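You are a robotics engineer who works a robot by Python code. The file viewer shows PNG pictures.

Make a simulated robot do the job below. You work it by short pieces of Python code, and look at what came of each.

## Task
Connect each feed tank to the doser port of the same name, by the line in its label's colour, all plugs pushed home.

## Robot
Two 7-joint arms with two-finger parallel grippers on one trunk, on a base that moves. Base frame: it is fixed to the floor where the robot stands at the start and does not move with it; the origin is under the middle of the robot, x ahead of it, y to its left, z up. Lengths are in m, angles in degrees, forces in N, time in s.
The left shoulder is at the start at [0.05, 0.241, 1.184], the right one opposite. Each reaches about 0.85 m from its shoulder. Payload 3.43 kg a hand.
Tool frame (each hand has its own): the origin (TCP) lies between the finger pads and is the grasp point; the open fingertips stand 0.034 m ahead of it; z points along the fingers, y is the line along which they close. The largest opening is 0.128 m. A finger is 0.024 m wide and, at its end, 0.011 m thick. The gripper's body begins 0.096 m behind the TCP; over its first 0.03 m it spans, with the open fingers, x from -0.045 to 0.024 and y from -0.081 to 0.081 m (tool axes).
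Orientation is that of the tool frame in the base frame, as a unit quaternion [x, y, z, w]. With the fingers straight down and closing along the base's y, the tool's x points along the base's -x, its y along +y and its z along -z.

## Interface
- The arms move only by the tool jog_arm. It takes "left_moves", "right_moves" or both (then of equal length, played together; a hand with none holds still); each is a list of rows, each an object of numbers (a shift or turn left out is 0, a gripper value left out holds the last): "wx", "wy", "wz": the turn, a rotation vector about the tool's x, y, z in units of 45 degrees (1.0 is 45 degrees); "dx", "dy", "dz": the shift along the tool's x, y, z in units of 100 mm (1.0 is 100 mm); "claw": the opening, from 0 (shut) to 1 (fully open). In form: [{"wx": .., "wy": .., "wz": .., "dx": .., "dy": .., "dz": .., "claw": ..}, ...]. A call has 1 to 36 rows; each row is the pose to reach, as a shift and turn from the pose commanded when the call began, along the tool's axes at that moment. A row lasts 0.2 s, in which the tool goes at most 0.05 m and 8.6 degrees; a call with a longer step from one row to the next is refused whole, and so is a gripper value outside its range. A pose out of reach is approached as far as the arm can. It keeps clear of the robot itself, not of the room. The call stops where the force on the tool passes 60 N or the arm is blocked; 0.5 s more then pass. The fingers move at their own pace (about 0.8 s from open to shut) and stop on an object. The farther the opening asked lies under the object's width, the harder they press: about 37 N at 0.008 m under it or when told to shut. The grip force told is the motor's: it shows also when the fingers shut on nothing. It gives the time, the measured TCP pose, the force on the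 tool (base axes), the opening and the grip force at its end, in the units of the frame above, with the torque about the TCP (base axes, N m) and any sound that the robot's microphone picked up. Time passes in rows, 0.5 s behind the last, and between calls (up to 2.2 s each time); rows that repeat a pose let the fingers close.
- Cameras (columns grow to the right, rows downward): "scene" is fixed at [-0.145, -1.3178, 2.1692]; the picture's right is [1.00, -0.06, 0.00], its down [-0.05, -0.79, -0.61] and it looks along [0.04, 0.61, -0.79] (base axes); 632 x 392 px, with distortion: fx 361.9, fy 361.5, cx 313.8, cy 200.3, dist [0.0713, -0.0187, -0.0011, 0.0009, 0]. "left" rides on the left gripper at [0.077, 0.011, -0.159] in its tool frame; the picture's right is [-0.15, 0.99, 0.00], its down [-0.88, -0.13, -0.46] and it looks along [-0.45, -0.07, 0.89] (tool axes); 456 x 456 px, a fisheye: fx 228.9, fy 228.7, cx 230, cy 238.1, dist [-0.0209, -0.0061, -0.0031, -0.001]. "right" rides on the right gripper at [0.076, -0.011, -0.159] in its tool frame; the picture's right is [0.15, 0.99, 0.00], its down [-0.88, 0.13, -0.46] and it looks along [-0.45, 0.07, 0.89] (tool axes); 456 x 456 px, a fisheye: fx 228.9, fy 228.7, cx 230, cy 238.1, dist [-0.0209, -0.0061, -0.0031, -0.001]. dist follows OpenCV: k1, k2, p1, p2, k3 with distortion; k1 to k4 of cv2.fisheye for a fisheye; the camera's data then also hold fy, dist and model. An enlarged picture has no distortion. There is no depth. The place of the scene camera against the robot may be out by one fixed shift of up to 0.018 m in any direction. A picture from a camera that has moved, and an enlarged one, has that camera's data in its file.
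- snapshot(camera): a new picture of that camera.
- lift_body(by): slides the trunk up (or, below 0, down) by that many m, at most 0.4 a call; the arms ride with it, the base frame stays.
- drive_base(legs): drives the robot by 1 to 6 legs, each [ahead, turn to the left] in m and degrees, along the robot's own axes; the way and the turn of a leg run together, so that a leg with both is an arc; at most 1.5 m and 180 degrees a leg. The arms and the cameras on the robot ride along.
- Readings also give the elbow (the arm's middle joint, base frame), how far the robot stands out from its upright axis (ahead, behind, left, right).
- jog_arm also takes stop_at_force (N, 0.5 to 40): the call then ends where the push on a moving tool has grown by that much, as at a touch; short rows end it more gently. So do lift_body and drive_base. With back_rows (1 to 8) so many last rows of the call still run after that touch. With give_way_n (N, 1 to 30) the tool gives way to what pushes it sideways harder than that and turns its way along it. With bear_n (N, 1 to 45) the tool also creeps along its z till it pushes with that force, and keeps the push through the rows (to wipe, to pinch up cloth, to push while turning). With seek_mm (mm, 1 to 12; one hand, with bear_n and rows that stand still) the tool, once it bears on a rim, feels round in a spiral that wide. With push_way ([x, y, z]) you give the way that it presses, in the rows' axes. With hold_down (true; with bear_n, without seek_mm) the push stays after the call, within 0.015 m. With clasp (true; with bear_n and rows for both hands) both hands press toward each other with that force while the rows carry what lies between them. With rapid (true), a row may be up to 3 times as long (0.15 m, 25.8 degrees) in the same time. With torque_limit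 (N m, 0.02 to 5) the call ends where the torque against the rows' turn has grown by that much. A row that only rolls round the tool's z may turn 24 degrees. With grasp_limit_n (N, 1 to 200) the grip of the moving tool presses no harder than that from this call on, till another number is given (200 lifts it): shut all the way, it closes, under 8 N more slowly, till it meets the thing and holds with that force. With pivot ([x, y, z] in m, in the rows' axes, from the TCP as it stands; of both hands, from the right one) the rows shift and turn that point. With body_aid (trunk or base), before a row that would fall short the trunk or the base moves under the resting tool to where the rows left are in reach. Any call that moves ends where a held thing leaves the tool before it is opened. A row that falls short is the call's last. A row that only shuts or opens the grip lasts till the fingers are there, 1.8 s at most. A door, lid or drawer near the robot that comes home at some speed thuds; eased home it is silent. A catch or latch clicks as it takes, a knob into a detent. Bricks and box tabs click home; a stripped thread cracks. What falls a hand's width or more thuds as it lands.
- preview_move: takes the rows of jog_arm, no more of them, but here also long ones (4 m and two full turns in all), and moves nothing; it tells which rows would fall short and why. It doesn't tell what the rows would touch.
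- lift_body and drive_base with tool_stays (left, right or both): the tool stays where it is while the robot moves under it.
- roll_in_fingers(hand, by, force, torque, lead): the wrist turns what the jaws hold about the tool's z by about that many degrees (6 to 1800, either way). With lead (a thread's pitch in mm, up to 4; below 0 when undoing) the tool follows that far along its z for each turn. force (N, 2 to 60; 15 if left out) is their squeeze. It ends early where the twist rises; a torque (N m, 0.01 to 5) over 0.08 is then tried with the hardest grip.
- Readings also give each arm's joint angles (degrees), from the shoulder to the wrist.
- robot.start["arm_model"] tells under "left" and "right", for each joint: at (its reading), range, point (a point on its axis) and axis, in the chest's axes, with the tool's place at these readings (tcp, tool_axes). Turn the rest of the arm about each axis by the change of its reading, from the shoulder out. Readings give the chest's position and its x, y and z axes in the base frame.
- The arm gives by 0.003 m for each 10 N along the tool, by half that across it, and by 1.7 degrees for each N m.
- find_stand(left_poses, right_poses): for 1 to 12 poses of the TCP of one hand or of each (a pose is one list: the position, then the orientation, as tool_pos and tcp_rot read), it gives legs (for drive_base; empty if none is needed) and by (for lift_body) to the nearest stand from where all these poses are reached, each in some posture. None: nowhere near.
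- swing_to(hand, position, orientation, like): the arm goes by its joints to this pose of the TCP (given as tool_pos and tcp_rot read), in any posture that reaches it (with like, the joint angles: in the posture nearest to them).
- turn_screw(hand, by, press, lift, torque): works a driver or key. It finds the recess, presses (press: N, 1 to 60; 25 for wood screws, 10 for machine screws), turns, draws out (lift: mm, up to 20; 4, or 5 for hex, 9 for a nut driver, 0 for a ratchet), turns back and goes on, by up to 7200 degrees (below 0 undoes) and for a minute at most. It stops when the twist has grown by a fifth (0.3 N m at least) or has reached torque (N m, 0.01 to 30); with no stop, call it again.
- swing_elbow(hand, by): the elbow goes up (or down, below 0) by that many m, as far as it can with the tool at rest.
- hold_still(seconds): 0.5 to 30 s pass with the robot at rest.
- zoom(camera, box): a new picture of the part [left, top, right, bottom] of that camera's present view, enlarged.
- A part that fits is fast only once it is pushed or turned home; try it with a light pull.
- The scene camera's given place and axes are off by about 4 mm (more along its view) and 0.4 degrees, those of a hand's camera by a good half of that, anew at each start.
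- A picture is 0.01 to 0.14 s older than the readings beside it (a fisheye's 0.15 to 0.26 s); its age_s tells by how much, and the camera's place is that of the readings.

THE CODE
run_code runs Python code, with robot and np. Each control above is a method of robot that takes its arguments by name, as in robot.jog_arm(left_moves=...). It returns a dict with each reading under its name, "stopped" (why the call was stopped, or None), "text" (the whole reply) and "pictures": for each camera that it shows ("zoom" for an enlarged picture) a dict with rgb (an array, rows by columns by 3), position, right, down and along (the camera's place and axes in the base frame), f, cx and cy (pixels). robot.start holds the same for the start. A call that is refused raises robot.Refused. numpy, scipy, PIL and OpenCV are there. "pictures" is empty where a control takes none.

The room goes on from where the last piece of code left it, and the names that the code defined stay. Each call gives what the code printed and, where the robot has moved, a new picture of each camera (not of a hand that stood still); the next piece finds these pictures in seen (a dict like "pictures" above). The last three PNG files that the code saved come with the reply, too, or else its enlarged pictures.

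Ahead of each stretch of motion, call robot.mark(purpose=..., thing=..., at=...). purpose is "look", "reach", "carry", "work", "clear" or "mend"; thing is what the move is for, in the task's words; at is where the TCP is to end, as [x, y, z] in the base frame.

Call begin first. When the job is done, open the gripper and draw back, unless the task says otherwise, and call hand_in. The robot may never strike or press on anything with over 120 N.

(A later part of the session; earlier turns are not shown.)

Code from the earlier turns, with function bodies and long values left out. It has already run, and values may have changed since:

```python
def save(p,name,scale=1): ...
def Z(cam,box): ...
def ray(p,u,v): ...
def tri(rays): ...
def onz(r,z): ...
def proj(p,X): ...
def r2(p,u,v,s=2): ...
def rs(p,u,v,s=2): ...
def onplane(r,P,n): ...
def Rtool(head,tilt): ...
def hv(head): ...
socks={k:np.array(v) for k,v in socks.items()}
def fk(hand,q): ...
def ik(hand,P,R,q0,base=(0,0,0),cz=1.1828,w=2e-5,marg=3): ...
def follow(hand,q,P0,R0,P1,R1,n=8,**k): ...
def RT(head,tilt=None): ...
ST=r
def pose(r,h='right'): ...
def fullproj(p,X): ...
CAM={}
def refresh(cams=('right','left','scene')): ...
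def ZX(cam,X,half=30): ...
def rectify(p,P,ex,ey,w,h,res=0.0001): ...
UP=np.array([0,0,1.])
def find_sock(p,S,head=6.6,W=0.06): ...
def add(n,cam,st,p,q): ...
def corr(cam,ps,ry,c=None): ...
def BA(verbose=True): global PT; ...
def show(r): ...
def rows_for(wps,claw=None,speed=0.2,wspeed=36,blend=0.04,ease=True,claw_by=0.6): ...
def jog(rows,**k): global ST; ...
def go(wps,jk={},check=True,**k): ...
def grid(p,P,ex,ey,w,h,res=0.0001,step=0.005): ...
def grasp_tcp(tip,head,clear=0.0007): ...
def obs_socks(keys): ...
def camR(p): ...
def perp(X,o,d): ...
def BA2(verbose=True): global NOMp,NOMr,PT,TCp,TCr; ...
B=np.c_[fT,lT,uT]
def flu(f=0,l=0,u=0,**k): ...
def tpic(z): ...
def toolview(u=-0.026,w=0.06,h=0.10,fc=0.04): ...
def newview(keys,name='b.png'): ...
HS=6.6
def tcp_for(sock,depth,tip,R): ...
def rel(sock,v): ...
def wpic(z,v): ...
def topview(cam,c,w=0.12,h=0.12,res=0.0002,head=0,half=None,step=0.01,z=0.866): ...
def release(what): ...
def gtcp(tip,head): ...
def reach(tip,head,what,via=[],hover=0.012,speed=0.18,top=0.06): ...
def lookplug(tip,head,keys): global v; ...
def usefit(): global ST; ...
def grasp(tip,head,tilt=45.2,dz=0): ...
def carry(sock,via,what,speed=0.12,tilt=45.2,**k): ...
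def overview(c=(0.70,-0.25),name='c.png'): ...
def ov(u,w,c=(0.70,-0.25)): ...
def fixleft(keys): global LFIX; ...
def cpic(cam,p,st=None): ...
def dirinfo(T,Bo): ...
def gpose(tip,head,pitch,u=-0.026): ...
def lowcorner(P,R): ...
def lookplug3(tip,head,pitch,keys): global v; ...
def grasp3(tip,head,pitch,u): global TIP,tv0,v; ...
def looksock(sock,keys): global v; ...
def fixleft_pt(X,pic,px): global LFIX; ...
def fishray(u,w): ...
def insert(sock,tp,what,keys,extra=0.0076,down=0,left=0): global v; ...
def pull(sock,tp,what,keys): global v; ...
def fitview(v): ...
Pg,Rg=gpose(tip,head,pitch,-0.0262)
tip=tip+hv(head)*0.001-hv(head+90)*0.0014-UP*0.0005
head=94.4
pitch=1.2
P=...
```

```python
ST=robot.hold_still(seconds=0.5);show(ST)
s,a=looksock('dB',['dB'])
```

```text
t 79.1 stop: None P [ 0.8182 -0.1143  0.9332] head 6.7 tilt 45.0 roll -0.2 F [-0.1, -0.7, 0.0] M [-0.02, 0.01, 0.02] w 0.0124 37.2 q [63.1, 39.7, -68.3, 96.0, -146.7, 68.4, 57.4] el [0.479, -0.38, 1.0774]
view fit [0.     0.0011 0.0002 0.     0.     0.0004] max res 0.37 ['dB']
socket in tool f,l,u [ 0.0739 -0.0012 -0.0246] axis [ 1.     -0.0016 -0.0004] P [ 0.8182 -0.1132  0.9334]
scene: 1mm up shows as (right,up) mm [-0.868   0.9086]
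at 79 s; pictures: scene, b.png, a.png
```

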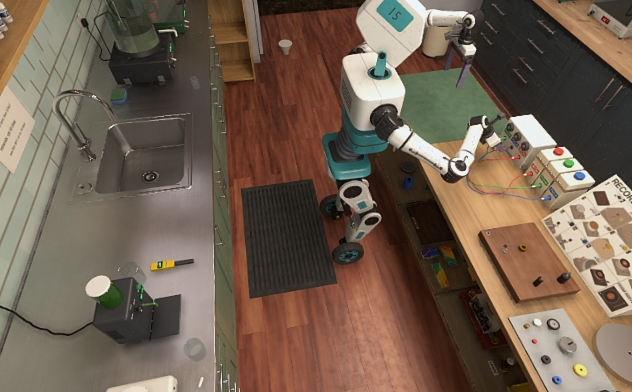

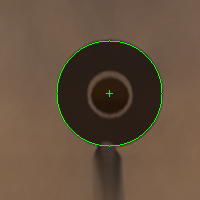

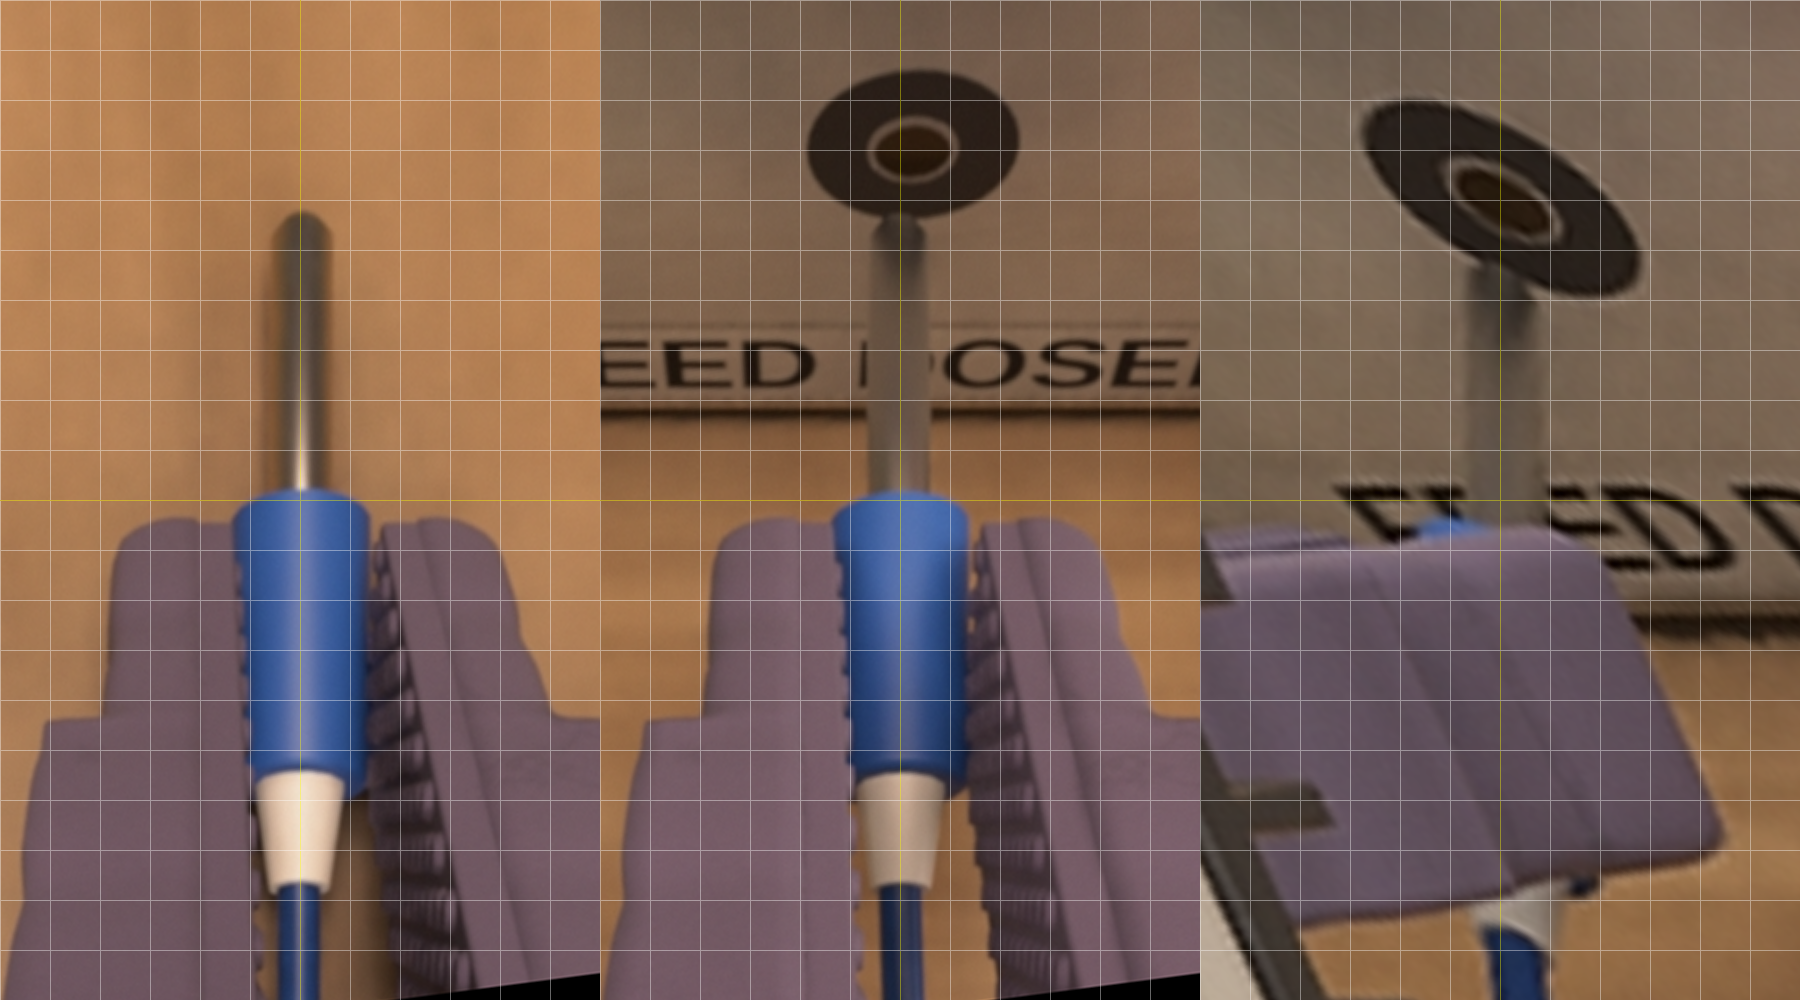

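```python
newview0=newview
def newview(keys,name='b.png'):
    if keys: return newview0(keys,name)
    refresh(('right',));return dict(tp=pose(ST),cp=(CAM['right']['position'],camR(CAM['right'])),obs={})
insert('dB',[0.0681,0.0002,-0.026],'blue plug in the TRACE doser port',[])
```

```text
socket in tool f,l,u [ 0.0739 -0.0012 -0.0246] axis [ 1.     -0.0016 -0.0004] P [ 0.8182 -0.1132  0.9334]
t 81.8 stop: None P [ 0.8563 -0.1102  0.9369] head 6.5 tilt 44.1 roll -0.1 F [-18.1, -3.1, 3.3] M [-0.05, 0.33, -0.06] w 0.0124 36.9 q [65.8, 34.7, -67.8, 84.6, -143.4, 65.5, 51.5] el [0.4963, -0.3543, 1.0825]
    right joints allow a turn about the tool's z of: [140.0, -260.0]
    heard: snap
no sockets seen
socket in tool f,l,u [ 0.0361  0.0005 -0.0275] axis [0.9999 0.0022 0.015 ] P [ 0.8563 -0.1102  0.9369]
DEPTH 0.031993273815460466
t 82.7 stop: None P [ 0.8553 -0.1107  0.9348] head 6.4 tilt 44.9 roll -0.2 F [2.0, -0.3, -1.0] M [-0.03, 0.09, -0.01] w 0.0124 36.8 q [65.2, 35.4, -67.7, 86.0, -144.7, 65.2, 52.5] el [0.494, -0.3566, 1.0817]
    right joints allow a turn about the tool's z of: [140.0, -270.0]
no sockets seen
socket in tool f,l,u [ 0.0368  0.0009 -0.0259] axis [1.     0.0033 0.0022] P [ 0.8553 -0.1107  0.9348]
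DEPTH after pull 0.03130271606193857
at 83 s; pictures: scene, right, a.png
```

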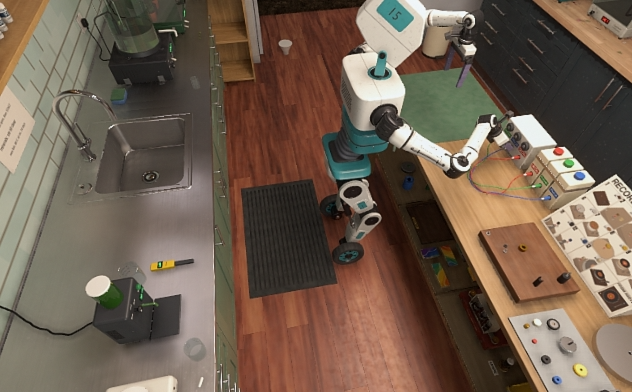

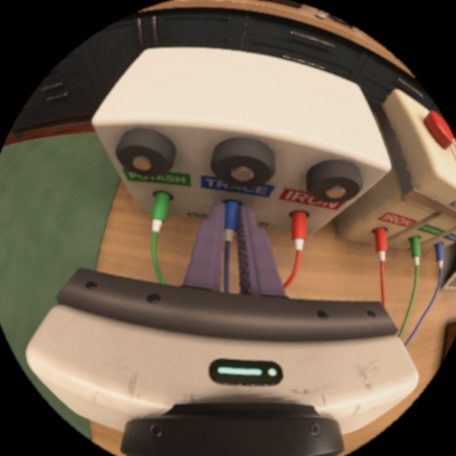

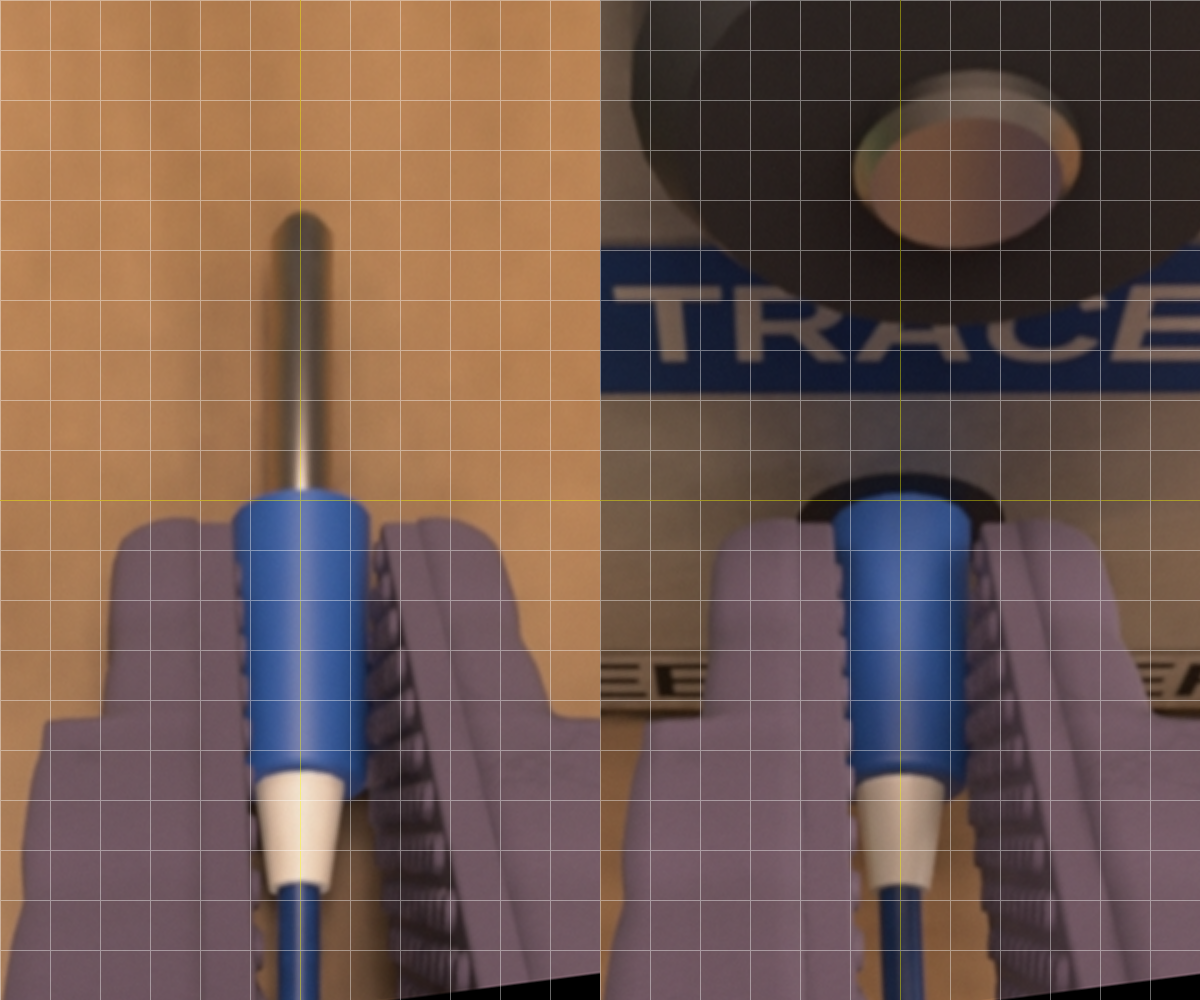

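```python
Pe=np.array([0.72,-0.19,1.06])
robot.mark(purpose='clear',thing='blue plug in the TRACE doser port',at=Pe.tolist())
jog([flu(0.001,claw=0.034/0.128)])
P,R=pose(ST)
rows=rows_for([(P-hv(HS)*0.035+UP*0.05,None),(Pe,RT(HS,45))],speed=0.18,blend=0.025)
n=len(rows)
for i,r_ in enumerate(rows):
    if i>=3: r_['claw']=float(min(1,0.27+0.73*(i-2)/(n-3)))
print(robot.preview_move(right_moves=rows)['text']);jog(rows)
refresh();out=[]
for cam in ('right','scene'):
    ims=[]
    for k,S in socks.items():
        c=S-hv(HS)*0.008;p=cpic(cam,ZX(cam,c,48 if cam=='right' else 18))
        ims.append(rectify(p,c,-hv(HS+90),-hv(HS),0.06,0.09,0.0002)[0])
    out.append(np.hstack(ims))
save(np.vstack(out),'a.png')
save(Z('scene',[455,110,600,220]),'b.png',2)
```

```text
t 83.5 stop: None P [ 0.8551 -0.1106  0.9349] head 6.4 tilt 44.9 roll -0.2 F [0.1, 0.5, 0.5] M [0.01, 0.0, -0.01] w 0.0347 0.0 q [65.2, 35.3, -67.7, 86.0, -144.7, 65.2, 52.5] el [0.494, -0.3566, 1.0817]
    right joints allow a turn about the tool's z of: [140.0, -270.0]
every row is in reach
t 85.5 stop: None P [ 0.7208 -0.1907  1.0601] head 7.0 tilt 45.3 roll -0.1 F [1.2, 0.8, 0.5] M [0.0, 0.03, -0.04] w 0.1277 0.1 q [70.0, 61.4, -57.9, 123.5, -128.3, 82.0, 56.3] el [0.4223, -0.4656, 1.1371]
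    right joints allow a turn about the tool's z of: [160.0, -240.0]
3.59 times; it has an f, cx and cy of its own
at 86 s; pictures: scene, right, a.png, b.png
```

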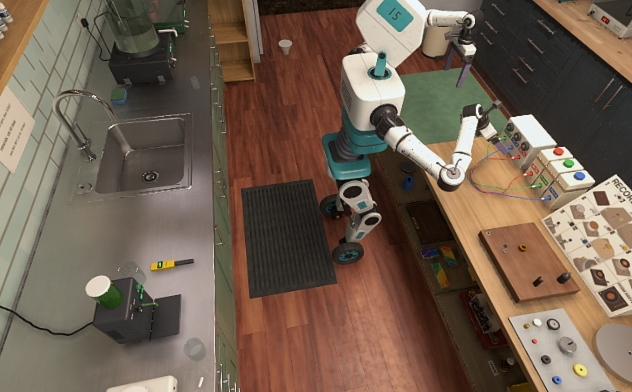

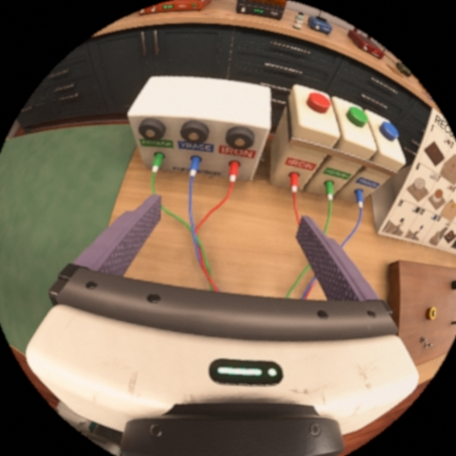

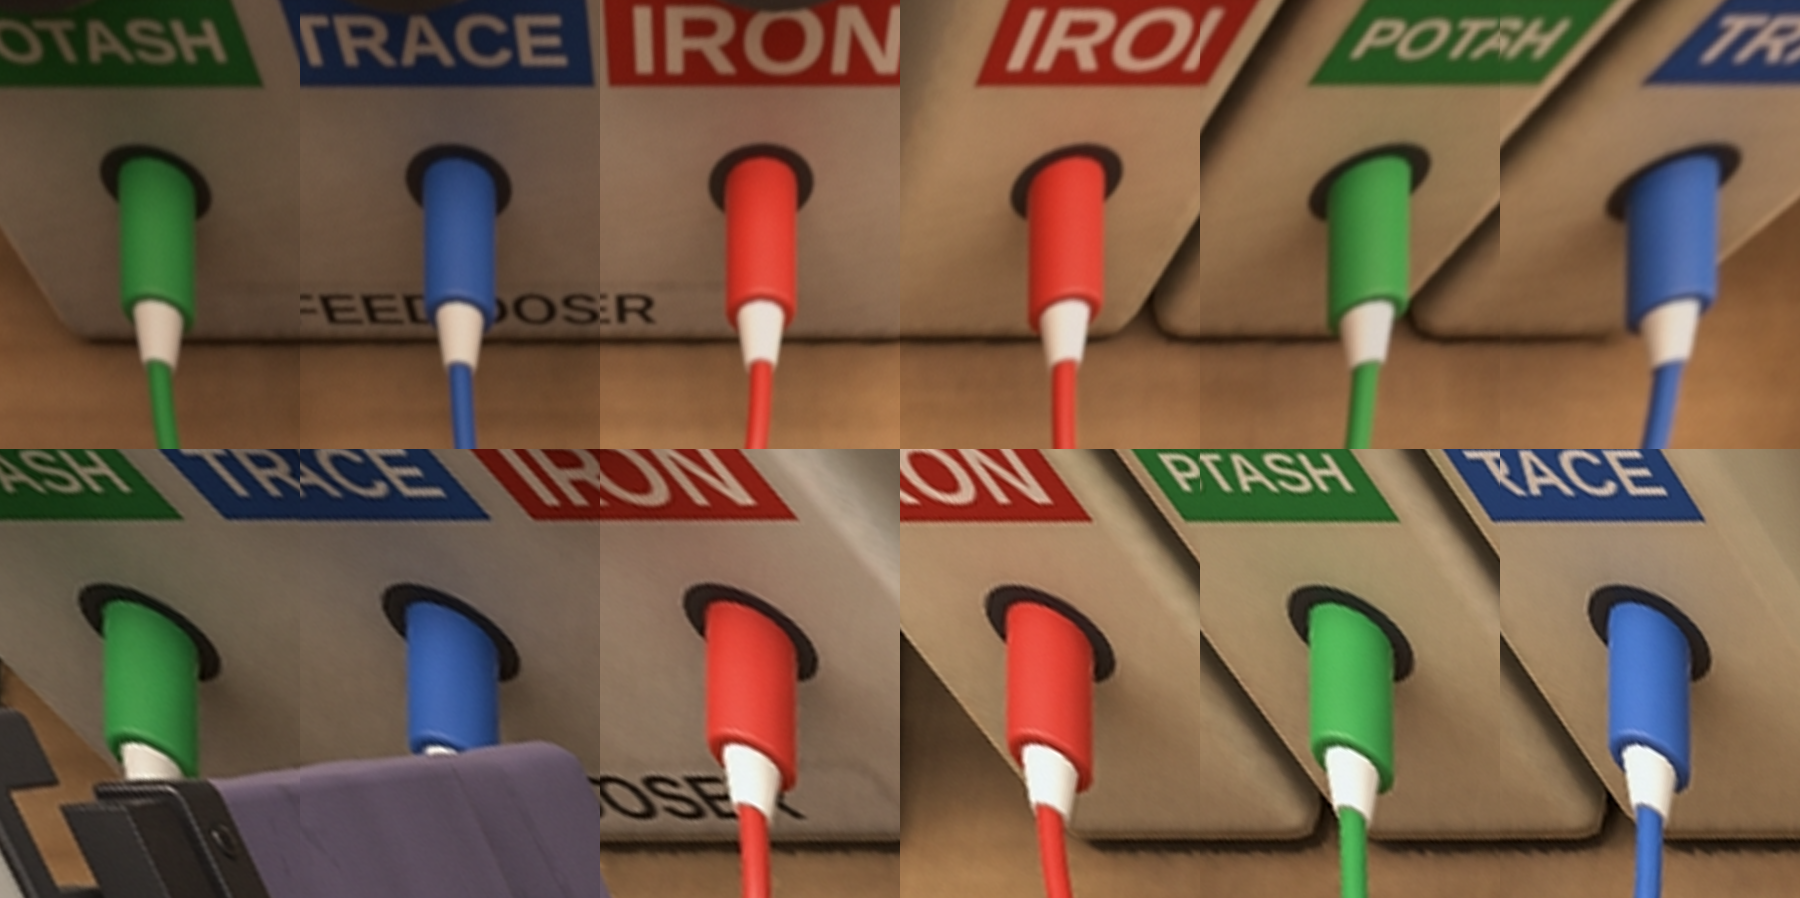

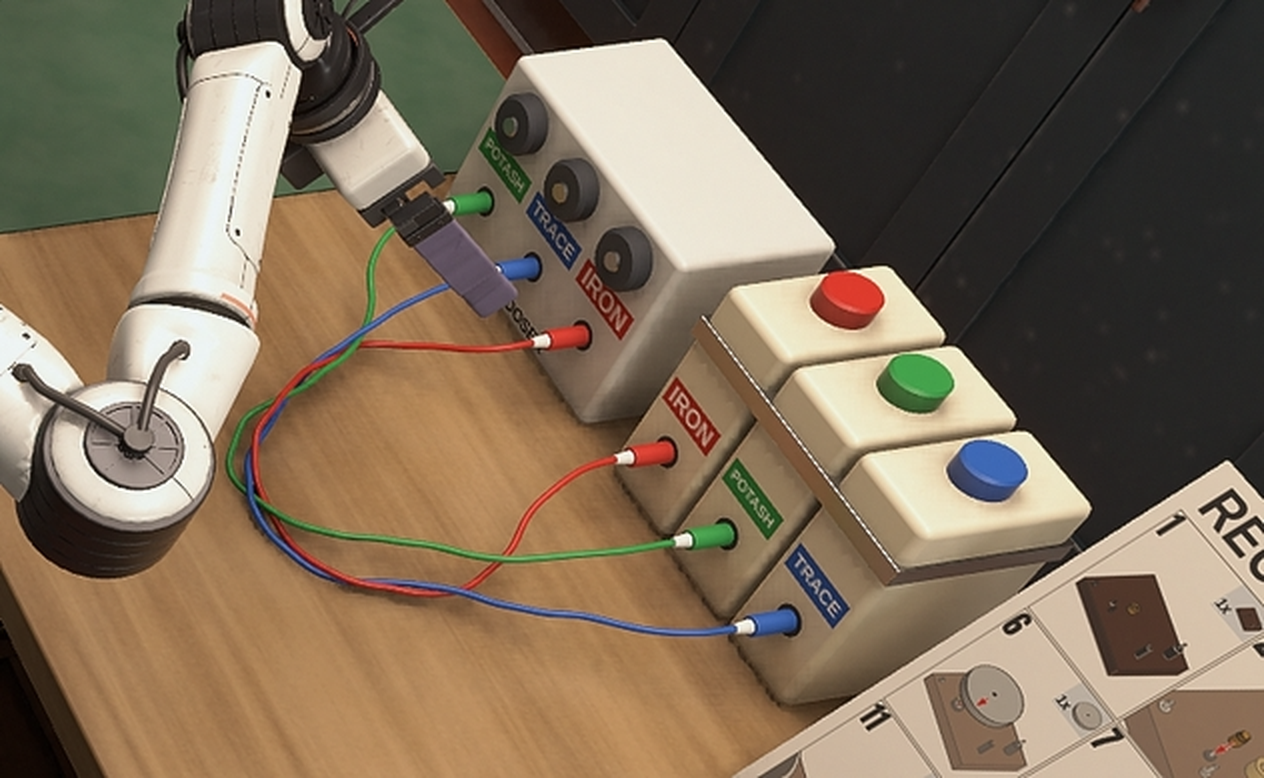

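Request:
hand_in()

```text
Handed in.
```

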